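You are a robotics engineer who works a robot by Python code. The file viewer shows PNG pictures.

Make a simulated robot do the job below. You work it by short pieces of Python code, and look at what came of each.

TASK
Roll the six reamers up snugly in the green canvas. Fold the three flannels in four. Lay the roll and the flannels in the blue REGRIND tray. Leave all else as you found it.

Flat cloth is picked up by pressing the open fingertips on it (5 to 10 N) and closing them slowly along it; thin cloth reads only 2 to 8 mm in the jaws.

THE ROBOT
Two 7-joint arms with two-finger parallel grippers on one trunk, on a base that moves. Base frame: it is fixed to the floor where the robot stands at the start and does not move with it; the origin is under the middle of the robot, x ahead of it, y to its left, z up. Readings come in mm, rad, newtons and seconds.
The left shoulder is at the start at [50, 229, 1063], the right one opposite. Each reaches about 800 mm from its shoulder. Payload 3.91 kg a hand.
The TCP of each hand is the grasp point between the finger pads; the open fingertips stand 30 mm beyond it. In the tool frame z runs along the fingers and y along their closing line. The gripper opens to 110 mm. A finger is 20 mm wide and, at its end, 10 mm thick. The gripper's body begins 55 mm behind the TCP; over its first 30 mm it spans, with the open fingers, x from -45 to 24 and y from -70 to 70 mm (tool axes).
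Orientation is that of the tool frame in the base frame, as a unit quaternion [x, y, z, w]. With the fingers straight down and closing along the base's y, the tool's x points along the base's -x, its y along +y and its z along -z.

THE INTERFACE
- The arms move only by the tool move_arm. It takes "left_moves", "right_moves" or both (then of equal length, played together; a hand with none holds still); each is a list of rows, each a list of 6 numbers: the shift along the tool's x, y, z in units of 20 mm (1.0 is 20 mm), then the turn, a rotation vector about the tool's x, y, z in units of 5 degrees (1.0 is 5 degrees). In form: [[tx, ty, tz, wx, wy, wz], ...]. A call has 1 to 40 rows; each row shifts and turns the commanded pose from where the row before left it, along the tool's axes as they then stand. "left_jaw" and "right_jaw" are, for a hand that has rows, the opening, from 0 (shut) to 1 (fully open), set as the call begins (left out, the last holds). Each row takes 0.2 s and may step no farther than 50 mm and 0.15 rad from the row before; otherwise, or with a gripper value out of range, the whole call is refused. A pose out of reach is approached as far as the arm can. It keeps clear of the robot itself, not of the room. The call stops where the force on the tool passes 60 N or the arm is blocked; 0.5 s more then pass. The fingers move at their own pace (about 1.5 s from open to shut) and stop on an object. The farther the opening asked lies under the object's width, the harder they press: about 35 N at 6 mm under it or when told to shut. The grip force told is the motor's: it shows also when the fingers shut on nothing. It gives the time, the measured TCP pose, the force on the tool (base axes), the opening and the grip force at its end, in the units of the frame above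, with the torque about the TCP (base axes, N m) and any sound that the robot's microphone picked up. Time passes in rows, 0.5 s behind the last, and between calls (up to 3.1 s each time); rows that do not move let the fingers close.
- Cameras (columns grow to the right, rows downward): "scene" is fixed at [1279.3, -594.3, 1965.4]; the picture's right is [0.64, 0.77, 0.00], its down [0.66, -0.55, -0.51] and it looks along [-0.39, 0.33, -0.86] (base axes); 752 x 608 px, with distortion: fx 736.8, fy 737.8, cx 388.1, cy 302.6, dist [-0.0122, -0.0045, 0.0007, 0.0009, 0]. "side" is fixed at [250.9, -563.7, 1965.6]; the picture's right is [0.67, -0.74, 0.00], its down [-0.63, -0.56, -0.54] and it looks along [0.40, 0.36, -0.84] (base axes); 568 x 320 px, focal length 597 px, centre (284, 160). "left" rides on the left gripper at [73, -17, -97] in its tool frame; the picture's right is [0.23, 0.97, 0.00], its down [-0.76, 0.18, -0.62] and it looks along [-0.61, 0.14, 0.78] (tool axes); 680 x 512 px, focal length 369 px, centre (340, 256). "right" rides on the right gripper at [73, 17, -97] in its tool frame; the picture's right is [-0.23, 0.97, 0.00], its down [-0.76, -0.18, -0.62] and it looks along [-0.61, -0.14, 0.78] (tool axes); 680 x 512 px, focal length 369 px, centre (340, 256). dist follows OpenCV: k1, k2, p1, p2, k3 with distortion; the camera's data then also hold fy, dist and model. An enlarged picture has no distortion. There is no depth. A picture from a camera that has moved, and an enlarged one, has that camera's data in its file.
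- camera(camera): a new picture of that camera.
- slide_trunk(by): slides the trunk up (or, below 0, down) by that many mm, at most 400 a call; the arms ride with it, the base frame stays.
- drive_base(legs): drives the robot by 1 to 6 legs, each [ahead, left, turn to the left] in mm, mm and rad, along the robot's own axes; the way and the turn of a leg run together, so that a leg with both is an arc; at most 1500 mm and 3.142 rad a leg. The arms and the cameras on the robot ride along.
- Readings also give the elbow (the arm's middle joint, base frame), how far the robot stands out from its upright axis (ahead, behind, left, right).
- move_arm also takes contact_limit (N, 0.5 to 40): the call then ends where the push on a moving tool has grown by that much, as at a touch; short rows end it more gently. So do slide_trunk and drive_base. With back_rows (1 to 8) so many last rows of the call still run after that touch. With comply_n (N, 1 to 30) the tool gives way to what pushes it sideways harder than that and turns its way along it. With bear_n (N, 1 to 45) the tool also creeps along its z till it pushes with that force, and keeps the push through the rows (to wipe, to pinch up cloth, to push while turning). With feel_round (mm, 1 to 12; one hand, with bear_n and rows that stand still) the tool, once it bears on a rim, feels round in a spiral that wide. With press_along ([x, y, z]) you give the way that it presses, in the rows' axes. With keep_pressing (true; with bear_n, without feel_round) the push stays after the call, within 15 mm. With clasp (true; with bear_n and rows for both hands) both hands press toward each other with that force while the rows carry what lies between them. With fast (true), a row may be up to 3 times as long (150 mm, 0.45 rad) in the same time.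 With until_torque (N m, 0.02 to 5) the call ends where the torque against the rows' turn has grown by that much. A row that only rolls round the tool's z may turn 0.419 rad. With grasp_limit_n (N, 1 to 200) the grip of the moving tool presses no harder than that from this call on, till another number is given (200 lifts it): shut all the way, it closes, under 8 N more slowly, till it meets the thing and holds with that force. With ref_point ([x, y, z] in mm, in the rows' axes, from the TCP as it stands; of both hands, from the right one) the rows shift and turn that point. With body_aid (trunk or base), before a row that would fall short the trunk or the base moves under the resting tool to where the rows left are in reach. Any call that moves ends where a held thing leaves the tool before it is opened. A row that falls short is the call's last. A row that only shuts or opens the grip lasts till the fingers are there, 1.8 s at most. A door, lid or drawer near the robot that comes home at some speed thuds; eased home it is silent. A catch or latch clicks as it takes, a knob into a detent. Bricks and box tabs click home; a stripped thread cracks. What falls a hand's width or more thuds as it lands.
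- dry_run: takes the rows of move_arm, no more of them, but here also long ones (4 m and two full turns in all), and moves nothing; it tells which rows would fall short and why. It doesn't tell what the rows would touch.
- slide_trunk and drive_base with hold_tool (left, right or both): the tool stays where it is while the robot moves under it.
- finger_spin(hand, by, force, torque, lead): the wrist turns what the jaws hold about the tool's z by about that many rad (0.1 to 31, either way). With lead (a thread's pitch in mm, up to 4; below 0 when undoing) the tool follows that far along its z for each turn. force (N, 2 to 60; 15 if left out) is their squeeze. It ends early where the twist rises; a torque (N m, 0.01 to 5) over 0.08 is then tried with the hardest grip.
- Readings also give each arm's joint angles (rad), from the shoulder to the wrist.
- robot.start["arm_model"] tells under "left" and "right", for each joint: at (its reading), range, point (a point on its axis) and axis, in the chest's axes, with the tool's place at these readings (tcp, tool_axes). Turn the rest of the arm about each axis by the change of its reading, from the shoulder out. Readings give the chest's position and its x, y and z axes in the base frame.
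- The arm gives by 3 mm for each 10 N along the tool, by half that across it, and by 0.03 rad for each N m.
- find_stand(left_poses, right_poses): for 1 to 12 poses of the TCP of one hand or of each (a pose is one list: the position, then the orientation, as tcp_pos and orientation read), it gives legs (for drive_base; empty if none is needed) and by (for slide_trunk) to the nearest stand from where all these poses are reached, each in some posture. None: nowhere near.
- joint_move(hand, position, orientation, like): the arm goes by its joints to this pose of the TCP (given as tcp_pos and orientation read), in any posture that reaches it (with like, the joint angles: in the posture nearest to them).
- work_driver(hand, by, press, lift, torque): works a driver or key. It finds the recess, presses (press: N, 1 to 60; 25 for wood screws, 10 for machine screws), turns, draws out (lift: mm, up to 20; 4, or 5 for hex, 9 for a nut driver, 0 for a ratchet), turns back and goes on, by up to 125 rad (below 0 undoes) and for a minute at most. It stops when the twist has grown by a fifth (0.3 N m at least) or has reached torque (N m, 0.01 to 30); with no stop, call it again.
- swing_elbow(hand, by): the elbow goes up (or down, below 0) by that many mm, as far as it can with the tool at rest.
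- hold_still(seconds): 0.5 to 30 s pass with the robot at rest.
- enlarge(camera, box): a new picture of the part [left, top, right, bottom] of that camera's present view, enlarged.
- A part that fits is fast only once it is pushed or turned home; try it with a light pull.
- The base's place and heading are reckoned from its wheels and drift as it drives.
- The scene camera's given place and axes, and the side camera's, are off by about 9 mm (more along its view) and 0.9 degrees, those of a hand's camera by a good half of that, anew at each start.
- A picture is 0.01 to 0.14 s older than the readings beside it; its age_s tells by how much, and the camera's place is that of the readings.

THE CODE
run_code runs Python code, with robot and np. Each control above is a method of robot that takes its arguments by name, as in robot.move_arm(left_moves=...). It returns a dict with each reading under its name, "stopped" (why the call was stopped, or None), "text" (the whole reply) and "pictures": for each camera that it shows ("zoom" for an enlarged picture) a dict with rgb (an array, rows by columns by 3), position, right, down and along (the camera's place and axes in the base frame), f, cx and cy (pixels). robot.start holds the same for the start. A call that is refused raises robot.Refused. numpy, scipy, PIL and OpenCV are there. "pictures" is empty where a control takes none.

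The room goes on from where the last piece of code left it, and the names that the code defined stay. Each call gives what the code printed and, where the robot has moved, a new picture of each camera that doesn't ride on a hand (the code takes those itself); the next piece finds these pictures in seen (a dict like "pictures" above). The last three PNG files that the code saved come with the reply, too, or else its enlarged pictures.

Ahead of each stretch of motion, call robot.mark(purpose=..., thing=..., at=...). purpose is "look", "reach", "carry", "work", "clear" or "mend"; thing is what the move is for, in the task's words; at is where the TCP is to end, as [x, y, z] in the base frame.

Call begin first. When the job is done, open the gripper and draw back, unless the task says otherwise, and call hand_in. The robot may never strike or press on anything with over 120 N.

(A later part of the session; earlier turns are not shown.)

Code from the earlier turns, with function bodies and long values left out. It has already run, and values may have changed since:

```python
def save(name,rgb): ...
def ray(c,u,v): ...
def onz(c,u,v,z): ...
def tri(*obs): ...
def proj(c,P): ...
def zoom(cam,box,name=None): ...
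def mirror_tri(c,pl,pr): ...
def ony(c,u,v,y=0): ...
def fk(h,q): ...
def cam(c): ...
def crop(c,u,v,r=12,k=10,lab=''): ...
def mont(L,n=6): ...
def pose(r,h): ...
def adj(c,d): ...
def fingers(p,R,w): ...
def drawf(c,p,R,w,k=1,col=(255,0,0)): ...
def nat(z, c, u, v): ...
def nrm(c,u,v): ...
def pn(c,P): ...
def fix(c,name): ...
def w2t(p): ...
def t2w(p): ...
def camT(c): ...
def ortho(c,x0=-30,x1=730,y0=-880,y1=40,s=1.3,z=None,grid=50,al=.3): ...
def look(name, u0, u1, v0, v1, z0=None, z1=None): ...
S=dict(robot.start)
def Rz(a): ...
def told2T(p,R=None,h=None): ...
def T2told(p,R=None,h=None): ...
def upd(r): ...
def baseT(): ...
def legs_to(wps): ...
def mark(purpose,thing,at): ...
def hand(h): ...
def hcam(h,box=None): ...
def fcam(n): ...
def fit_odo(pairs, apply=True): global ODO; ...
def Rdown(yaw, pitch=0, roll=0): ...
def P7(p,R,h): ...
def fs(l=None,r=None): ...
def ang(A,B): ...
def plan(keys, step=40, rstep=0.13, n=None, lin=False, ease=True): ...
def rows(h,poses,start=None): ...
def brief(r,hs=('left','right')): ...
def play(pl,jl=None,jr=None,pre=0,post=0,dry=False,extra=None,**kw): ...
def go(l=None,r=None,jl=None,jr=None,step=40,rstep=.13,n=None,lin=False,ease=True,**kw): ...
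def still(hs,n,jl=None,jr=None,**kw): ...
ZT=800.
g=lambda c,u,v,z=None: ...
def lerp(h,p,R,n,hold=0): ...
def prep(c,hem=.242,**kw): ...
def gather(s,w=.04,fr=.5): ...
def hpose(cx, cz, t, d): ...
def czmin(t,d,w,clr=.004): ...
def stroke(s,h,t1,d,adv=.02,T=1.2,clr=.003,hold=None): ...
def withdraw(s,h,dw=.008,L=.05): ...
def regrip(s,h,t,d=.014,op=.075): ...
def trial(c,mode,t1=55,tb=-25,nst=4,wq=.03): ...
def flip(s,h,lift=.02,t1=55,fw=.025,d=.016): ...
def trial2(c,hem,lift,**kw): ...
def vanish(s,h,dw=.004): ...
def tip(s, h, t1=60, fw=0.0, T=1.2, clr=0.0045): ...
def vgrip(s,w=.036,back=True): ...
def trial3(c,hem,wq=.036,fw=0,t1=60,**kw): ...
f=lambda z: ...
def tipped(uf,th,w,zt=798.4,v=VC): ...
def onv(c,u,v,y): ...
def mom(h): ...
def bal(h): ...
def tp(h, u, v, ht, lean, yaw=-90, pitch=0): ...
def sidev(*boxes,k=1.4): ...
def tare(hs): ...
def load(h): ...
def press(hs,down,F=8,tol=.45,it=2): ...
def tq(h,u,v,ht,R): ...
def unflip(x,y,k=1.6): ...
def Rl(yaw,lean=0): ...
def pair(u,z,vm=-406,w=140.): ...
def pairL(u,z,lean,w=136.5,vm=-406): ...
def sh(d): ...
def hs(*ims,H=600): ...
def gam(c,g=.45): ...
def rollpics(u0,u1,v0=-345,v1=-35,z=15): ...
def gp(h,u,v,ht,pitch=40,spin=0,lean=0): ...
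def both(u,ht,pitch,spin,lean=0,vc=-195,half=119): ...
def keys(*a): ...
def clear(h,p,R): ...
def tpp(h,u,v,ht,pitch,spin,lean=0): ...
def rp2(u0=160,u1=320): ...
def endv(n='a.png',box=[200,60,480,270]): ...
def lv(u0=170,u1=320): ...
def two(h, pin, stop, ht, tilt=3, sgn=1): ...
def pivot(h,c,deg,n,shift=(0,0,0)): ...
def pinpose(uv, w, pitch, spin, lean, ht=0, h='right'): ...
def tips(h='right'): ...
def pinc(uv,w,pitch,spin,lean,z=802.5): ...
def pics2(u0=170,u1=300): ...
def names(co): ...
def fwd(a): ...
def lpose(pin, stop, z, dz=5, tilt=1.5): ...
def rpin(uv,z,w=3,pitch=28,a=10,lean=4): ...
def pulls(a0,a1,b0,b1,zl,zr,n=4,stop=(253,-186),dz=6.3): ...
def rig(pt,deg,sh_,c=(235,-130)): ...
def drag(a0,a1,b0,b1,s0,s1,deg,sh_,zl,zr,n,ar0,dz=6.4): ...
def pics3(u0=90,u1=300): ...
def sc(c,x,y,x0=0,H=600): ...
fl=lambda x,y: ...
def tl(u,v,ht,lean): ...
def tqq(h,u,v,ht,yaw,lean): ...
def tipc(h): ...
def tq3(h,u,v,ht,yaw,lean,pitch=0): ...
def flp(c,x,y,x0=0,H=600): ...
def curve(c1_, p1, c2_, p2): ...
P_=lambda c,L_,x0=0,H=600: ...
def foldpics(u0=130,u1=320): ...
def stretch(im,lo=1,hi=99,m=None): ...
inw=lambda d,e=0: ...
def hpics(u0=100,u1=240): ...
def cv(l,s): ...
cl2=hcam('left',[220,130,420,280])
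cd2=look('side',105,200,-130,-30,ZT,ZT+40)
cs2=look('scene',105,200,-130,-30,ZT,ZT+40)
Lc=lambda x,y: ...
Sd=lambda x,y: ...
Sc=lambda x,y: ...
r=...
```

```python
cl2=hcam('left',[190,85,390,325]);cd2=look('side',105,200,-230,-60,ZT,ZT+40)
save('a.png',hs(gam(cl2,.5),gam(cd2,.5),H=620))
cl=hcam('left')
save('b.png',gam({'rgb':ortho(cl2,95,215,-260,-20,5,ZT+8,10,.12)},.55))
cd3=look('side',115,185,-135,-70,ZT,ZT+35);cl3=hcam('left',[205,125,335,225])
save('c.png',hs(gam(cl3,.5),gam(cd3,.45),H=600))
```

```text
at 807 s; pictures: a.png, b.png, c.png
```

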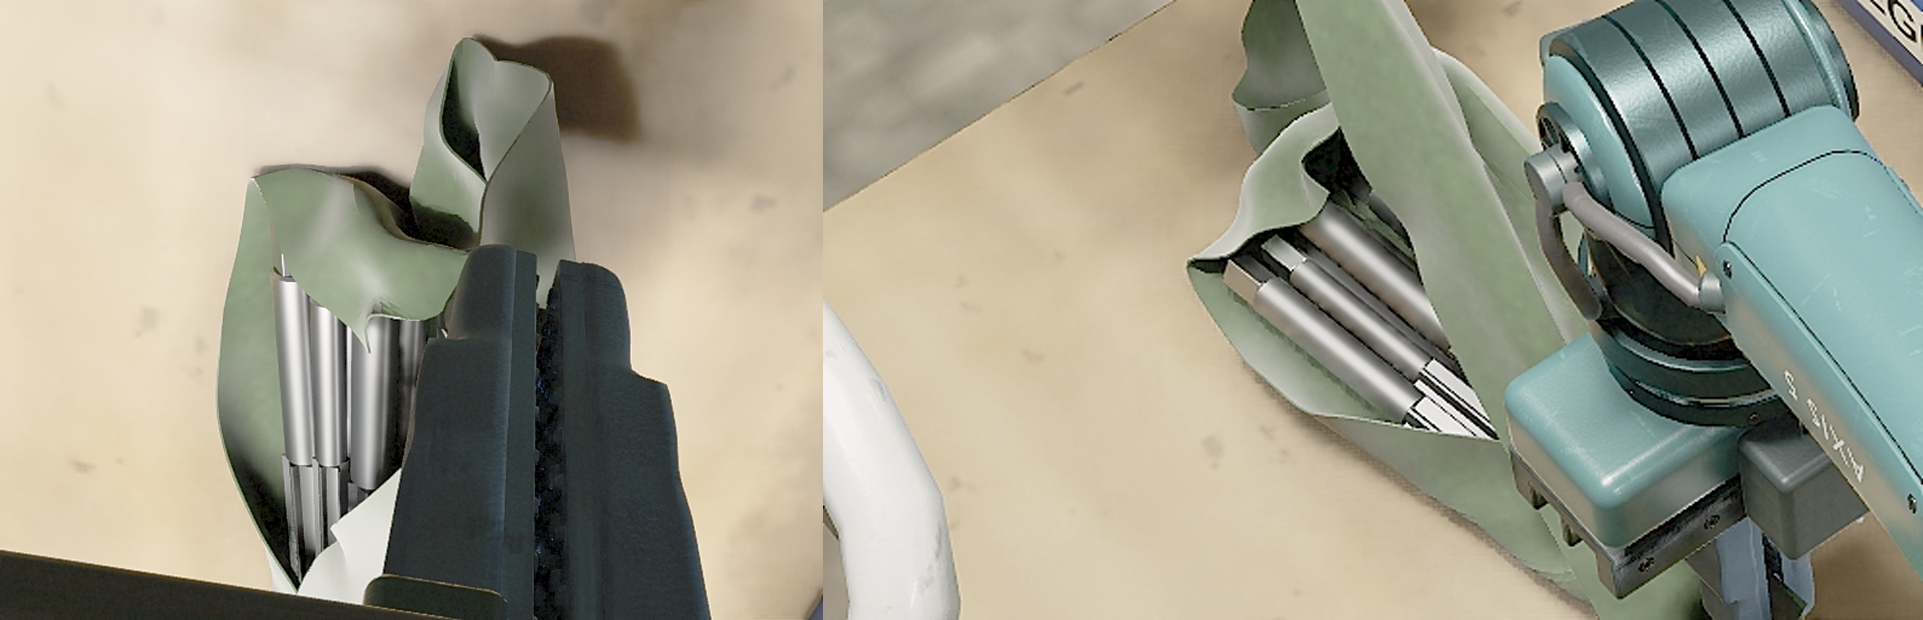

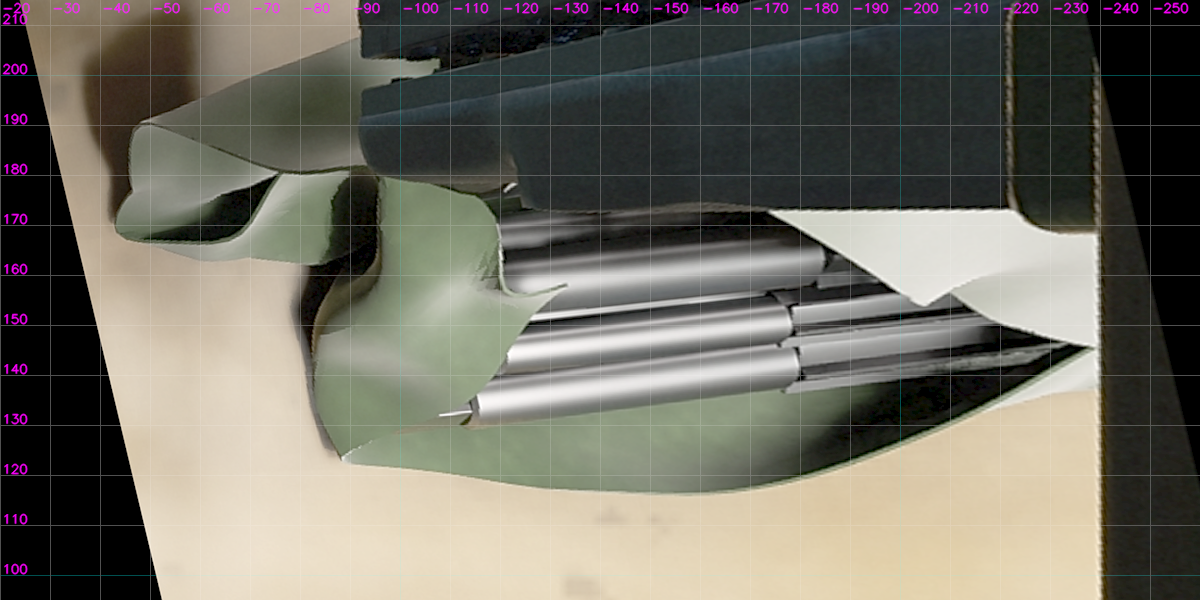

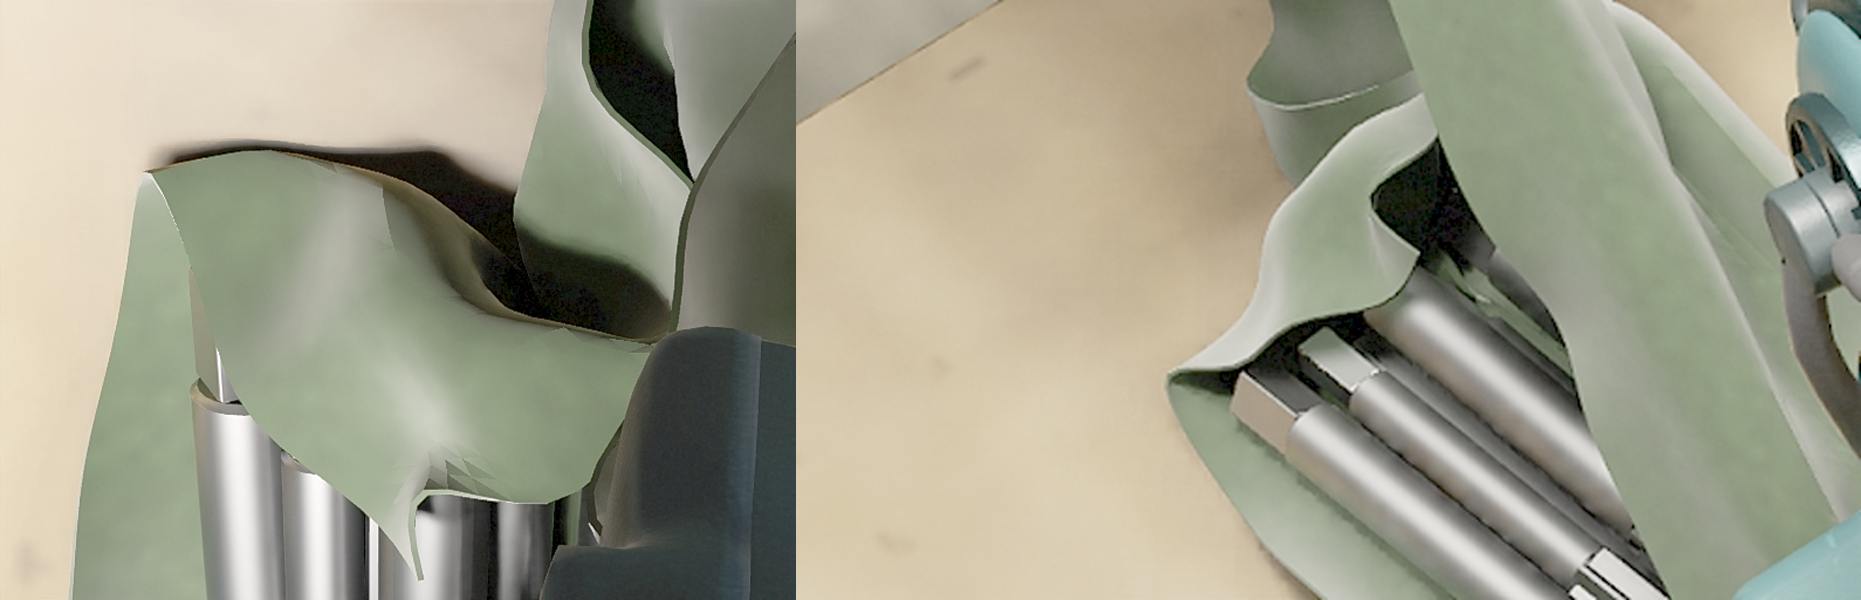

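```python
print('inner corner',tri(sc(cl3,420,580,0,600),sc(cd3,1420,252,796,600)))
print('kink',tri(sc(cl3,422,493,0,600),sc(cd3,1372,200,796,600)), 'spout',tri(sc(cl3,147,172,0,600),sc(cd3,1168,375,796,600)))
mark('mend','green canvas',(305,-62,ZT+110))
F0={h:np.array(S[h+'_wrist_force']) for h in('left','right')}
r=go(l=[tpp('left',250,-56,122,0,0),tpp('left',305,-64,88,0,0)],step=[16,14],post=1)
for h in F0: print(h,tipc(h),np.array(S[h+'_wrist_force'])-F0[h])
save('a.png',hs(gam(hcam('right'),.5),gam(hcam('left'),.4)))
save('b.png',hs(gam(look('scene',100,320,-330,-30,ZT,ZT+70),.6),gam(look('side',100,320,-330,-30,ZT,ZT+70),.55)))
```

```text
inner corner (array([ 160.2, -114.8,  835.5]), [0.6, 0.6])
kink (array([ 159.4, -102.6,  837.8]), [0.8, 0.8]) spout (array([123. , -88.6, 807.4]), [0.2, 0.2])
left [304.3 -66.1 915.9] z [-0.01, -0.01, -1.0] F [-4.2 -5.3 -1.6] w 2.1 g 35.3
t 810.0 ["left joints allow a turn about the tool's z of: [1.745, -4.189]", 'stops so far: 1']
left [304.2 -66.3  87.3] [-4.6 -4.4 -1.7]
right [ 176.8 -297.5   18.6] [3.4 4.2 1.5]
at 810 s; pictures: scene, side, a.png, b.png
```

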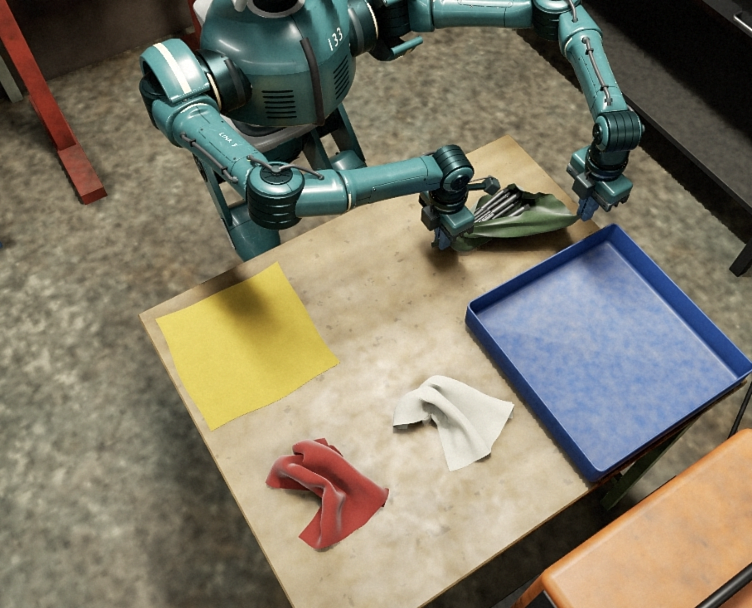

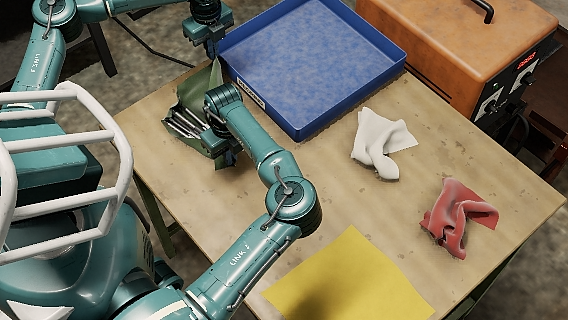

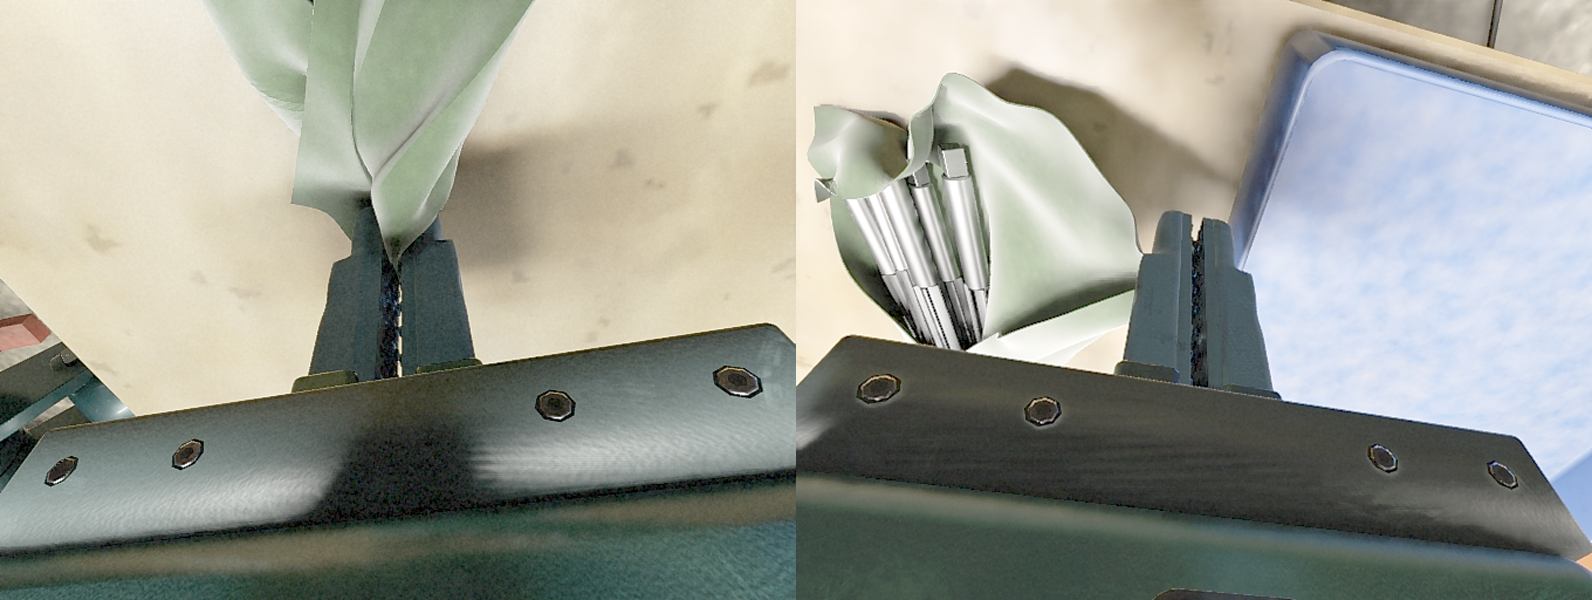

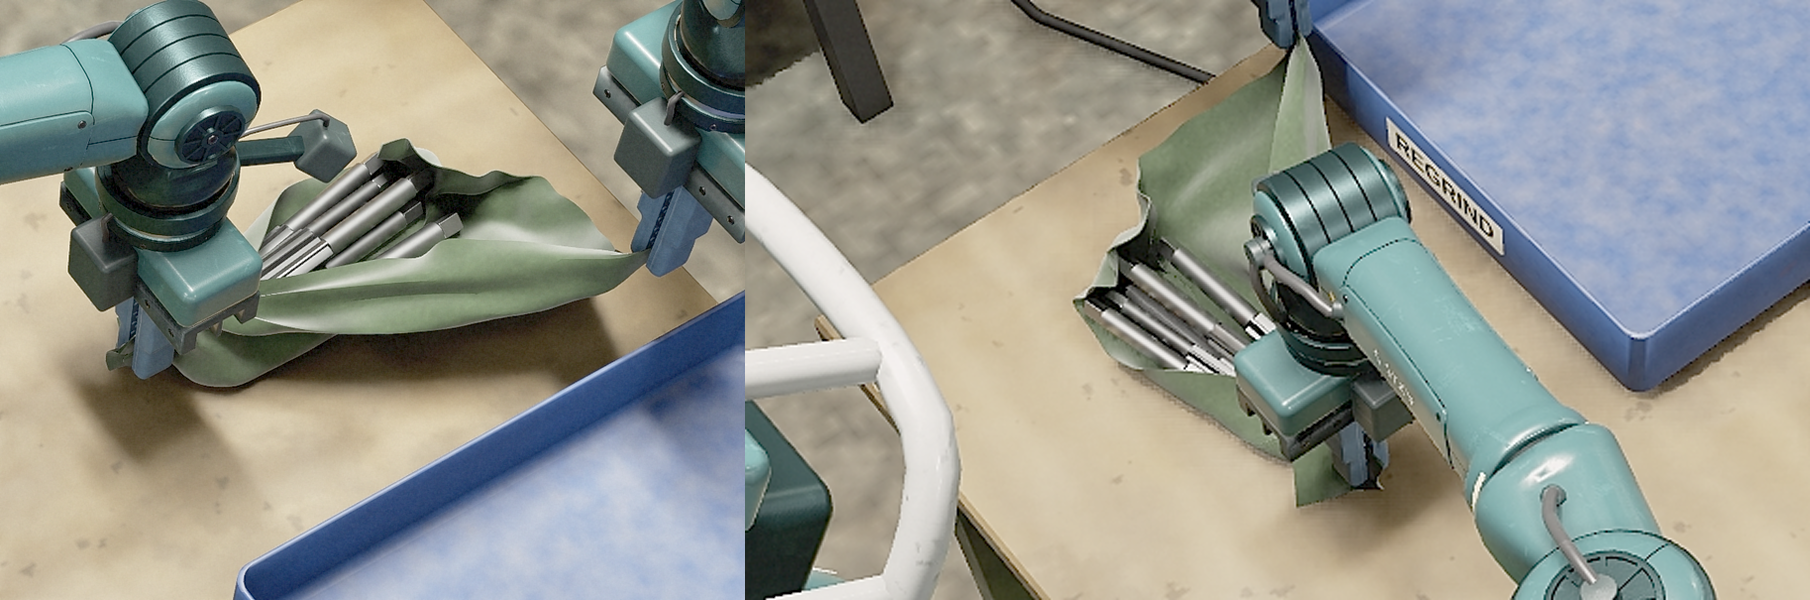

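```python
mark('mend','green canvas',(292,-70,ZT+42))
r=go(l=[tpp('left',300,-68,60,0,0),tpp('left',292,-66,14,0,0)],step=[12,14])
for h in F0: print(h,tipc(h),np.array(S[h+'_wrist_force'])-F0[h])
r=still(['left'],2,jl=20)
mark('mend','green canvas',(160,-108,ZT+100))
r=go(l=[tpp('left',294,-56,34,0,0),tpp('left',270,-56,75,0,0),tpp('left',175,-100,78,0,0)],step=[12,25,35],post=1)
cl=hcam('left')
save('a.png',hs(gam(hcam('right'),.5),gam(cl,.4)))
save('b.png',hs(gam(look('scene',100,320,-330,-30,ZT,ZT+50),.6),gam(look('side',100,320,-330,-30,ZT,ZT+50),.55)))
```

```text
left [292.7 -64.3 843.4] z [-0.0, 0.0, -1.0] F [-0.2 -0.5  0.5] w 2.1 g 35.1
t 811.8 ["left joints allow a turn about the tool's z of: [1.745, -4.189]", 'stops so far: 1']
left [292.7 -64.2  14.8] [-0.2 -0.1  0.4]
right [ 175.9 -299.3   17.1] [ 0.4  0.5 -0.4]
left [293.5 -63.  843.4] z [-0.0, 0.0, -1.0] F [0.6 0.2 0.5] w 20.1 g 0.1
t 812.6 ["left joints allow a turn about the tool's z of: [1.745, -4.189]", 'stops so far: 1']
left [ 173.9 -101.3  906.5] z [0.01, -0.0, -1.0] F [-0.1  0.6  0.5] w 20.1 g 0.0
t 815.0 ["left joints allow a turn about the tool's z of: [2.094, -3.84]", 'stops so far: 1']
at 815 s; pictures: scene, side, a.png, b.png
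```

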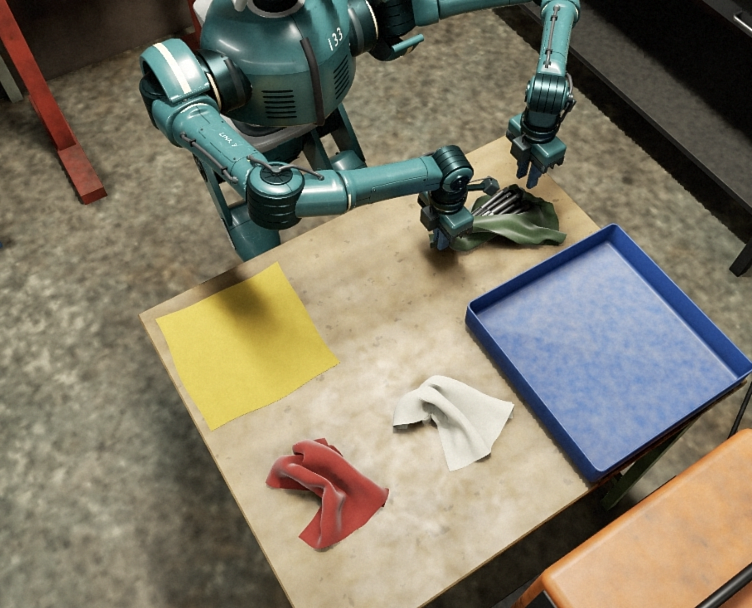

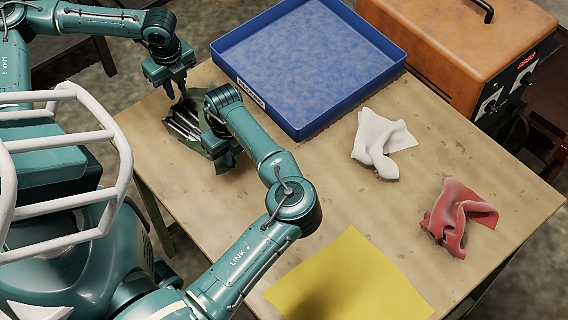

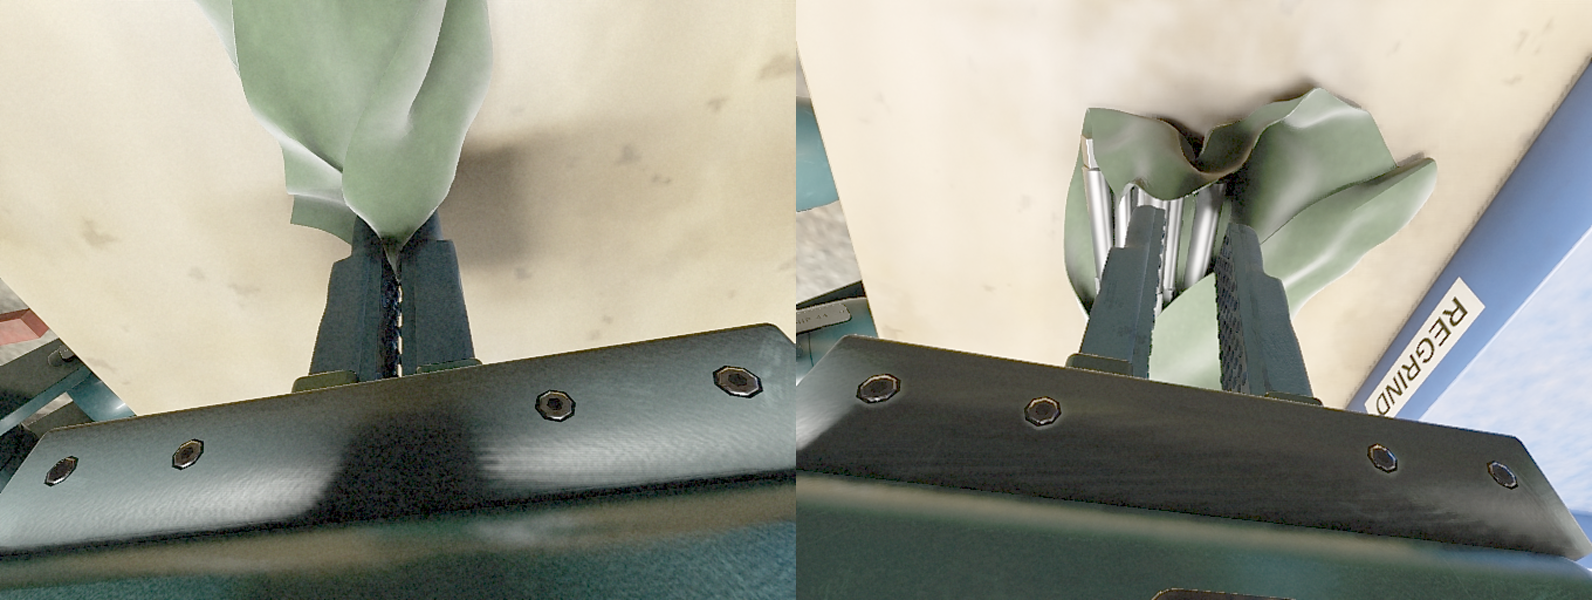

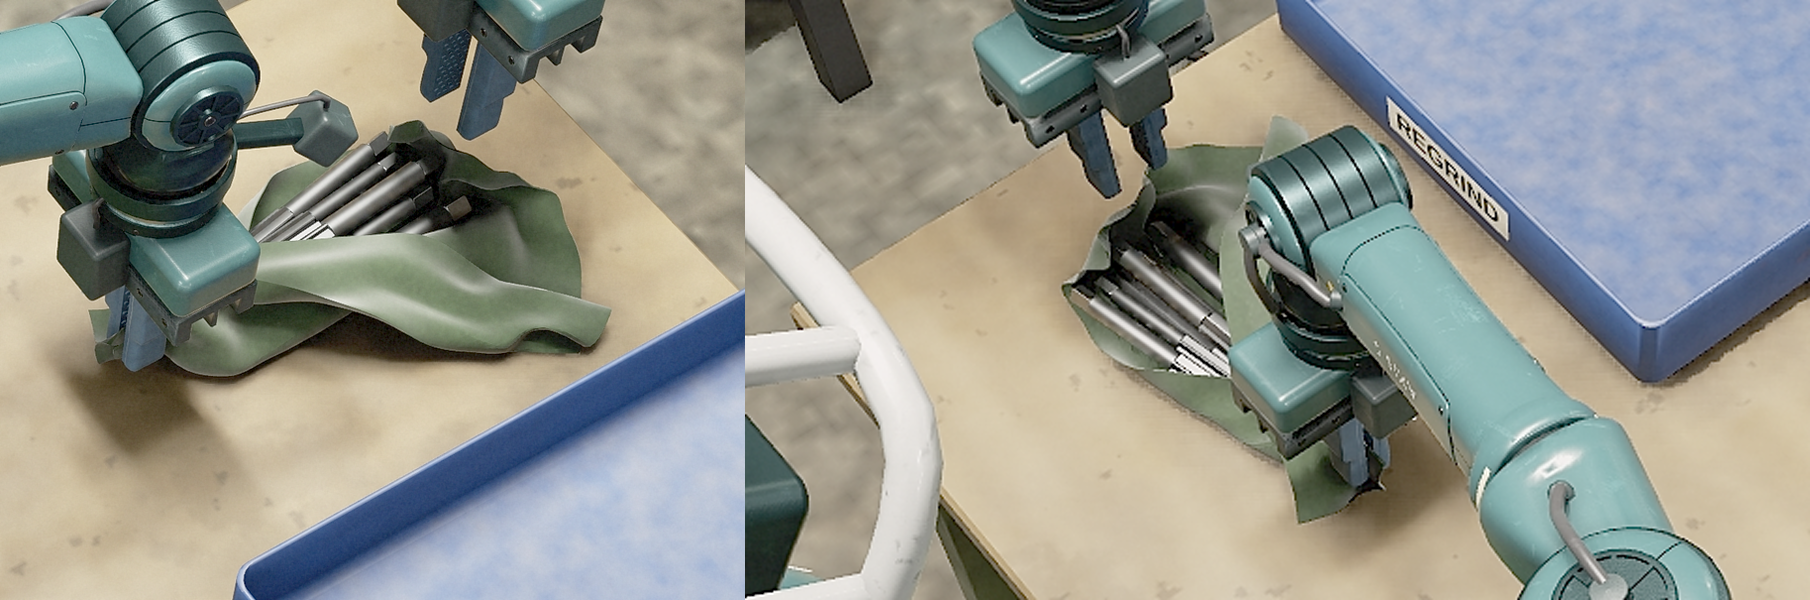

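```python
cl3=hcam('left',[225,70,405,205]);cd3=look('side',115,200,-135,-65,ZT,ZT+40);cs3=look('scene',115,200,-135,-65,ZT,ZT+40)
save('a.png',hs(gam(cl3,.5),gam(cd3,.42),H=600));save('b.png',hs(gam(cs3,.45),H=600))
cl=hcam('left');save('c.png',gam({'rgb':ortho(cl,95,315,-230,-20,4.5,ZT+8,10,.12)},.5))
```

```text
at 815 s; pictures: a.png, b.png, c.png
```

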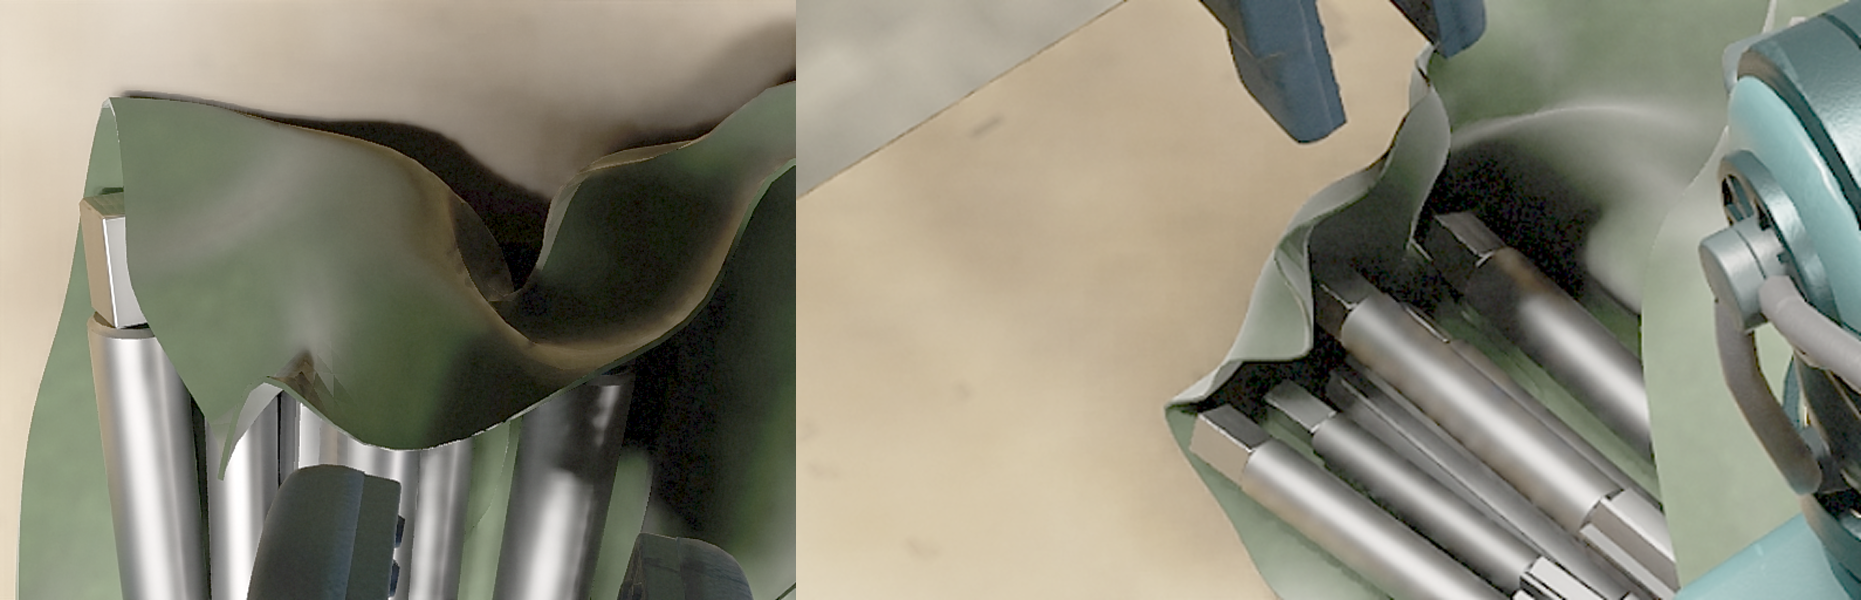

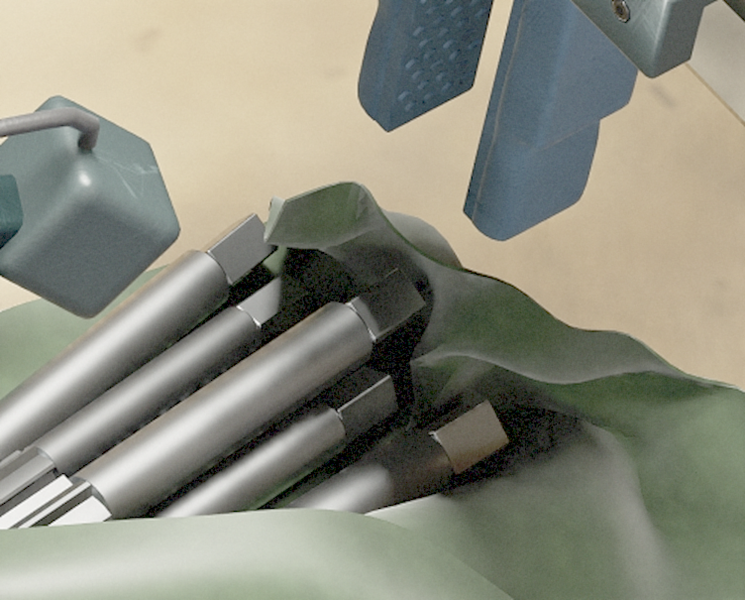

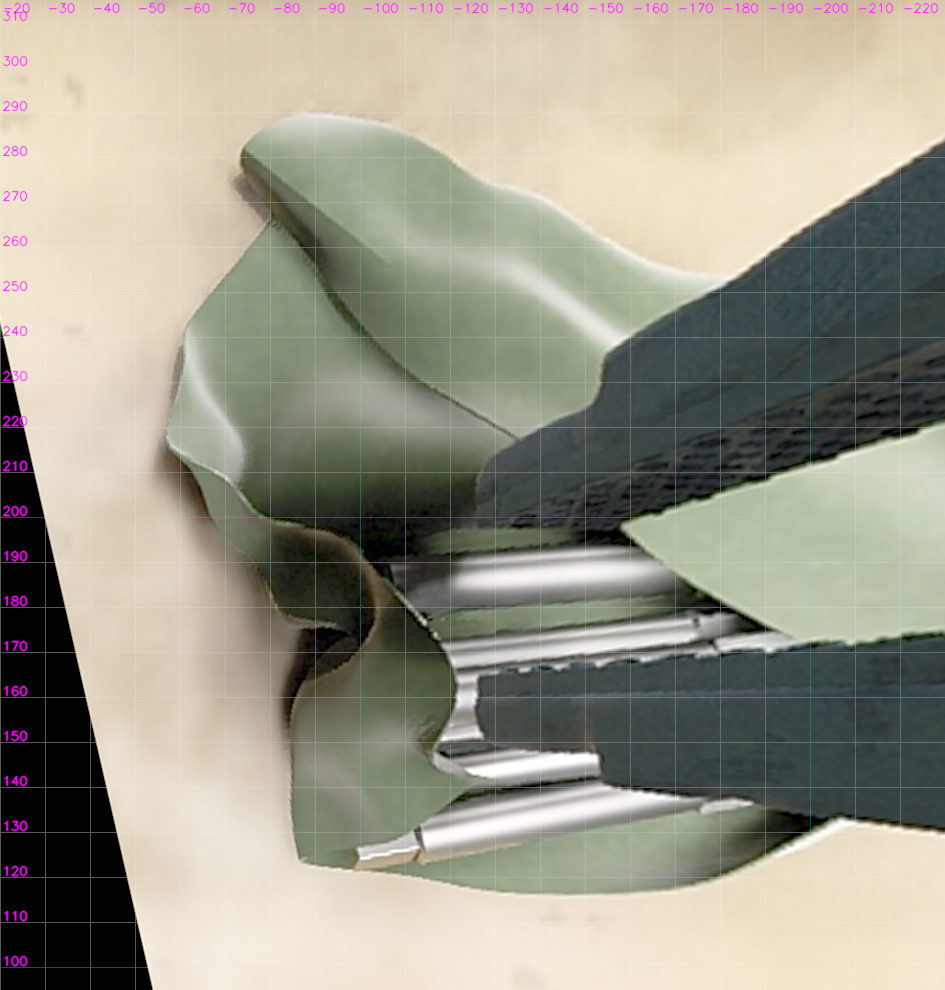

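```python
cl2,cd2,cs2=cl3,cd3,cs3
print('tip',tri(Lc(222,480),Sd(1310,352)),tri(Lc(222,480),Sd(1310,352),Sc(266,240)))
print('kink',tri(Lc(268,378),Sd(1282,255)))
print('end edge');cv([(120,130),(128,250),(160,340),(200,410)],[(1168,405),(1205,395),(1232,362),(1270,358),(1310,352)])
print('side edge');cv([(300,392),(350,432),(400,450),(480,432),(580,385),(700,310)],[(1282,255),(1310,222),(1345,200),(1385,175),(1405,130),(1430,90)])
for nm,a_,b_ in[('rear rod end',Lc(100,205),Sd(1215,412)),]: print(nm,tri(a_,b_))
print('top rod',tri(Sd(1335,290),Sc(398,270)),'front rod',tri(Sd(1455,215),Sc(490,400)))
```

```text
tip (array([ 142.7, -116.6,  834.4]), [0.9, 0.9]) (array([ 142.8, -116.5,  834.3]), [0.9, 1.0, 0.1])
kink (array([ 147.8, -100.2,  842. ]), [0.3, 0.3])
end edge
(array([125. , -90.1, 806.5]), [0.0, 0.0])
(array([128.8, -99.3, 818.1]), [0.0, 0.0])
(array([ 134.3, -105.2,  826.9]), [0.0, 0.0])
(array([ 139.8, -111.1,  829.8]), [0.0, 0.0])
side edge
(array([ 150.9, -100.2,  843.4]), [0.1, 0.1])
(array([ 156.6, -101.5,  847.6]), [0.1, 0.1])
(array([ 162. , -102. ,  848.3]), [0.1, 0.1])
(array([169.9, -99.6, 845.3]), [0.0, 0.0])
(array([179.2, -93.3, 842.9]), [0.0, 0.0])
(array([190. , -84.4, 838.4]), [0.0, 0.0])
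rear rod end (array([125.9, -98.4, 810.5]), [2.0, 2.0])
top rod (array([156.7, -97.1, 824.4]), [2.6, 2.6]) front rod (array([185.5, -95. , 818.1]), [0.5, 0.5])
at 815 s; pictures: none, as the robot has not moved
```

```python
mark('mend','green canvas',(141,-113,ZT+57))
r=go(l=[tpp('left',143,-114,60,0,0),tpp('left',140.5,-113.5,42,0,0),tpp('left',140.5,-113,26.5,0,0)],jl=23,step=[20,12,7])
save('c.png',hs(gam(hcam('left',[200,90,460,290]),.45),gam(look('side',115,200,-135,-65,ZT,ZT+40),.42),H=560))
r=still(['left'],4,jl=0)
if S['left_gripper_width']>.7:
    F0={h:np.array(S[h+'_wrist_force']) for h in('left','right')}
    r=go(l=[tpp('left',130,-96,38,0,0),tpp('left',112,-72,34,0,0),tpp('left',103,-62,26,0,0)],step=[8,10,8],post=1)
    for h in F0: print(h,tipc(h),np.array(S[h+'_wrist_force'])-F0[h])
def opics(u0=80,u1=300):
    save('a.png',hs(gam(hcam('right'),.5),gam(hcam('left'),.4)))
    save('b.png',hs(gam(look('scene',u0,u1,-310,-30,ZT,ZT+50),.55),gam(look('side',u0,u1,-310,-30,ZT,ZT+50),.5)))
opics()
```

```text
left [ 141.1 -113.1  854.5] z [-0.0, 0.0, -1.0] F [0.1 0.6 0.7] w 23.1 g 0.0
t 816.7 ["left joints allow a turn about the tool's z of: [2.269, -3.665]", 'stops so far: 1']
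left [ 141.1 -113.1  854.4] z [-0.0, 0.0, -1.0] F [0.1 0.6 0.7] w 1.2 g 34.8
t 818.0 ["left joints allow a turn about the tool's z of: [2.269, -3.665]", 'stops so far: 1']
left [102.6 -61.8 854.5] z [-0.0, 0.0, -1.0] F [ 1.6 -1.1 -0.2] w 1.2 g 34.8
t 820.4 ["left joints allow a turn about the tool's z of: [2.094, -3.84]", 'stops so far: 1']
left [102.6 -61.7  25.9] [ 1.3 -1.9 -0.9]
right [ 175.8 -299.5   17. ] [0.2 0.2 0. ]
at 821 s; pictures: scene, side, c.png, a.png, b.png
```

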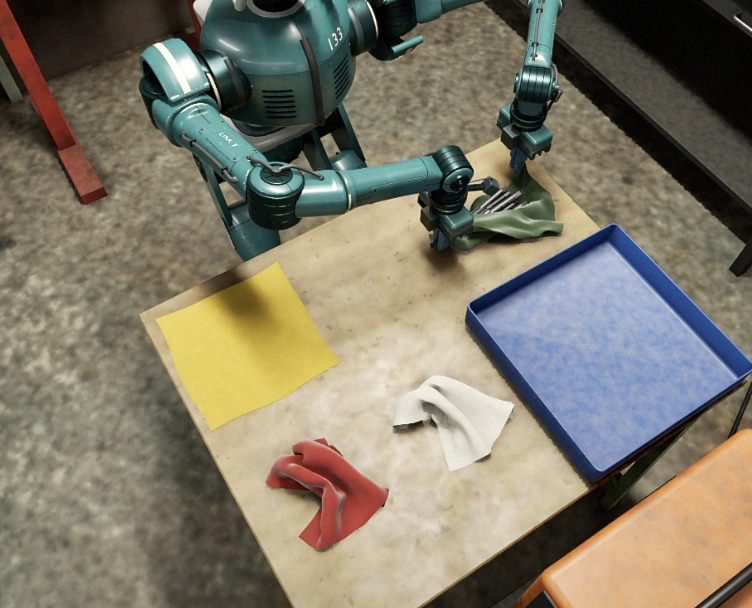

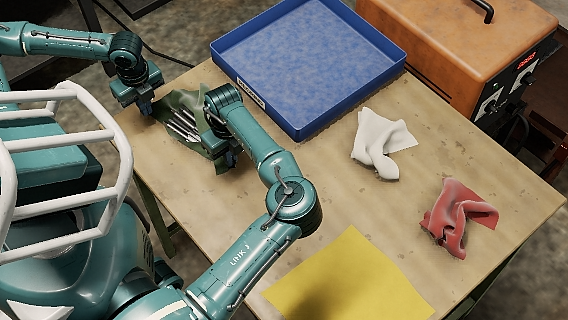

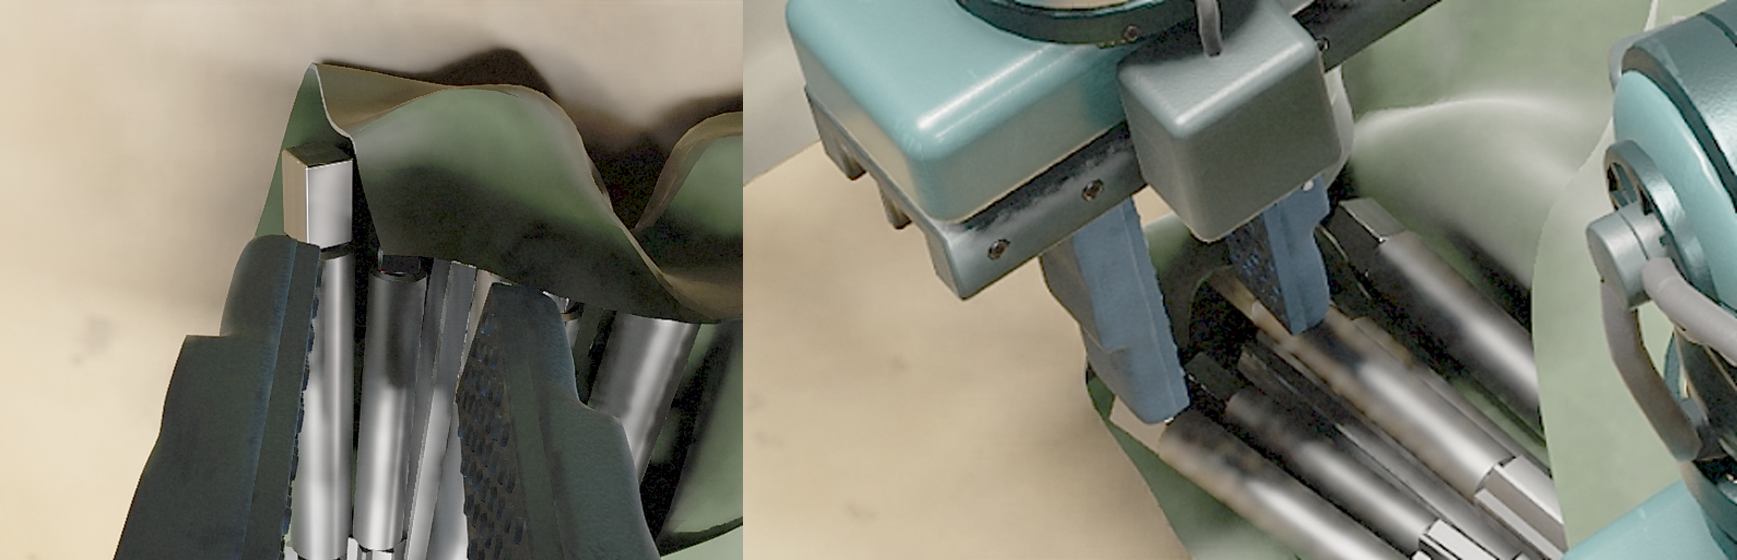

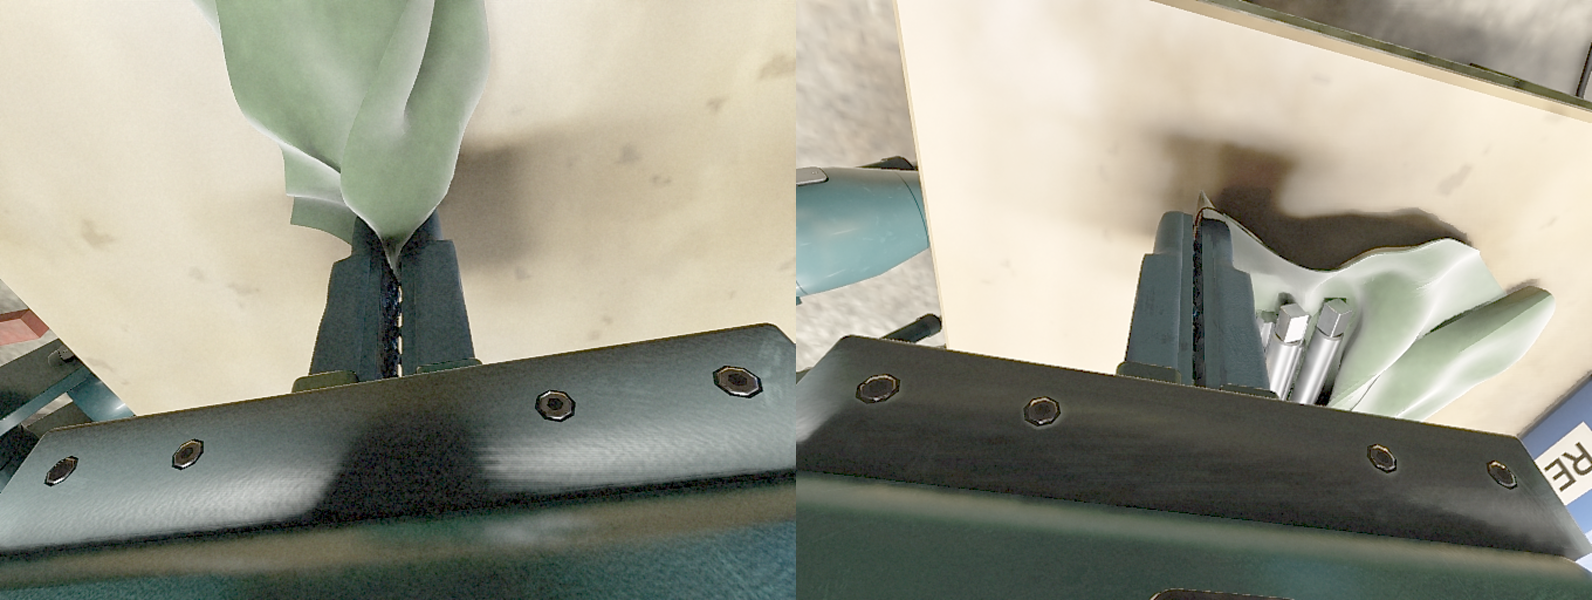

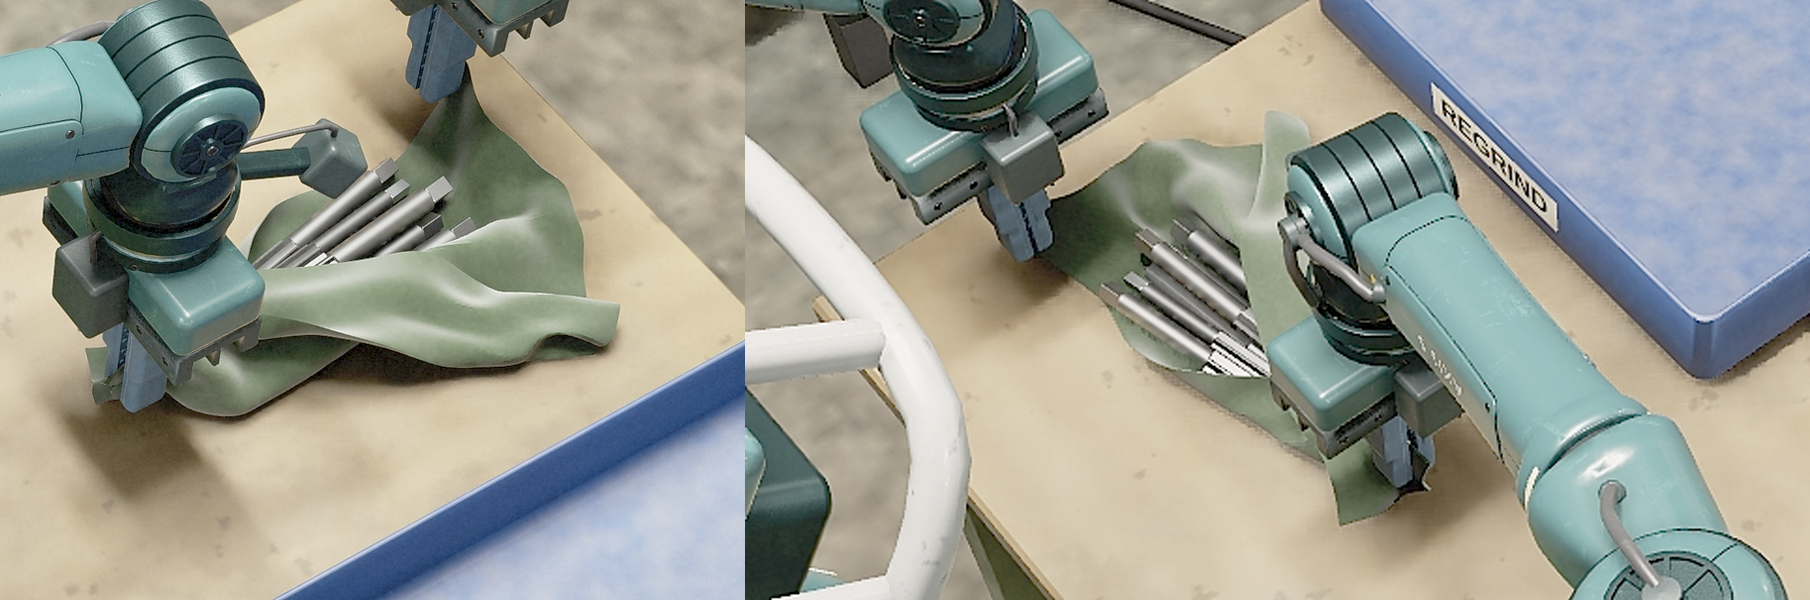

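```python
cd3=look('side',100,190,-190,-60,ZT,ZT+30);cs3=look('scene',100,190,-190,-60,ZT,ZT+30)
save('a.png',hs(gam(cs3,.5),gam(cd3,.45),H=620))
```

```text
at 821 s; pictures: a.png
```

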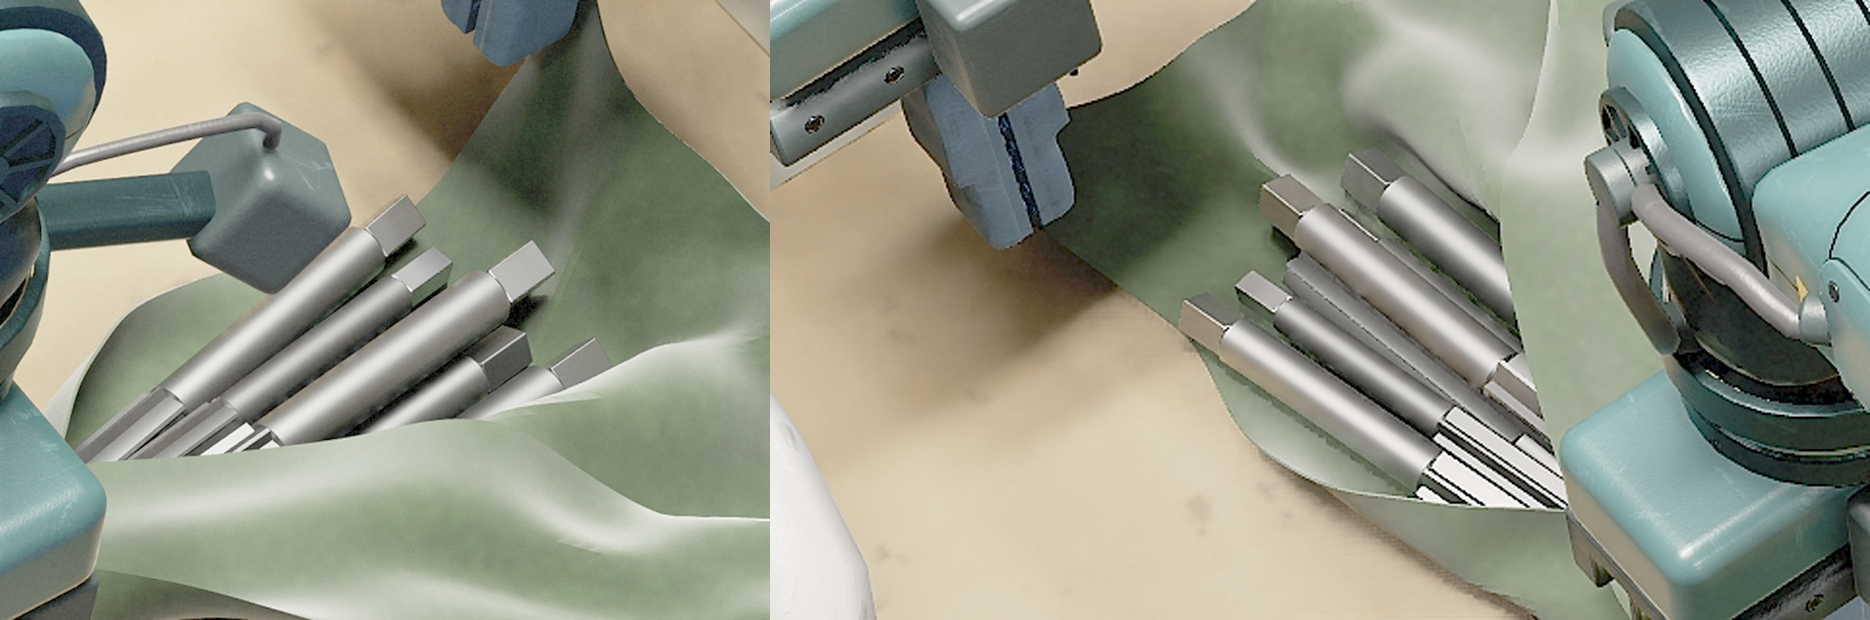

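```python
r=go(l=[tpp('left',95,-57,32,0,0),tpp('left',98,-56,50,0,0)],step=[4,5],post=1)
for h in F0: print(h,tipc(h),np.array(S[h+'_wrist_force'])-F0[h])
cd3=look('side',90,210,-220,-50,ZT,ZT+40);cs3=look('scene',90,210,-220,-50,ZT,ZT+40)
save('a.png',hs(gam(cs3,.5),gam(cd3,.45),H=620))
```

```text
left [ 98.8 -55.9 878.2] z [0.0, -0.0, -1.0] F [ 0.8 -1.6 -1.3] w 1.2 g 35.2
t 822.4 ["left joints allow a turn about the tool's z of: [2.094, -3.84]", 'stops so far: 1']
left [ 98.8 -56.   49.6] [ 0.4 -2.3 -2. ]
right [ 175.5 -299.1   16.9] [-0.4  1.3  0.1]
at 822 s; pictures: scene, side, a.png
```

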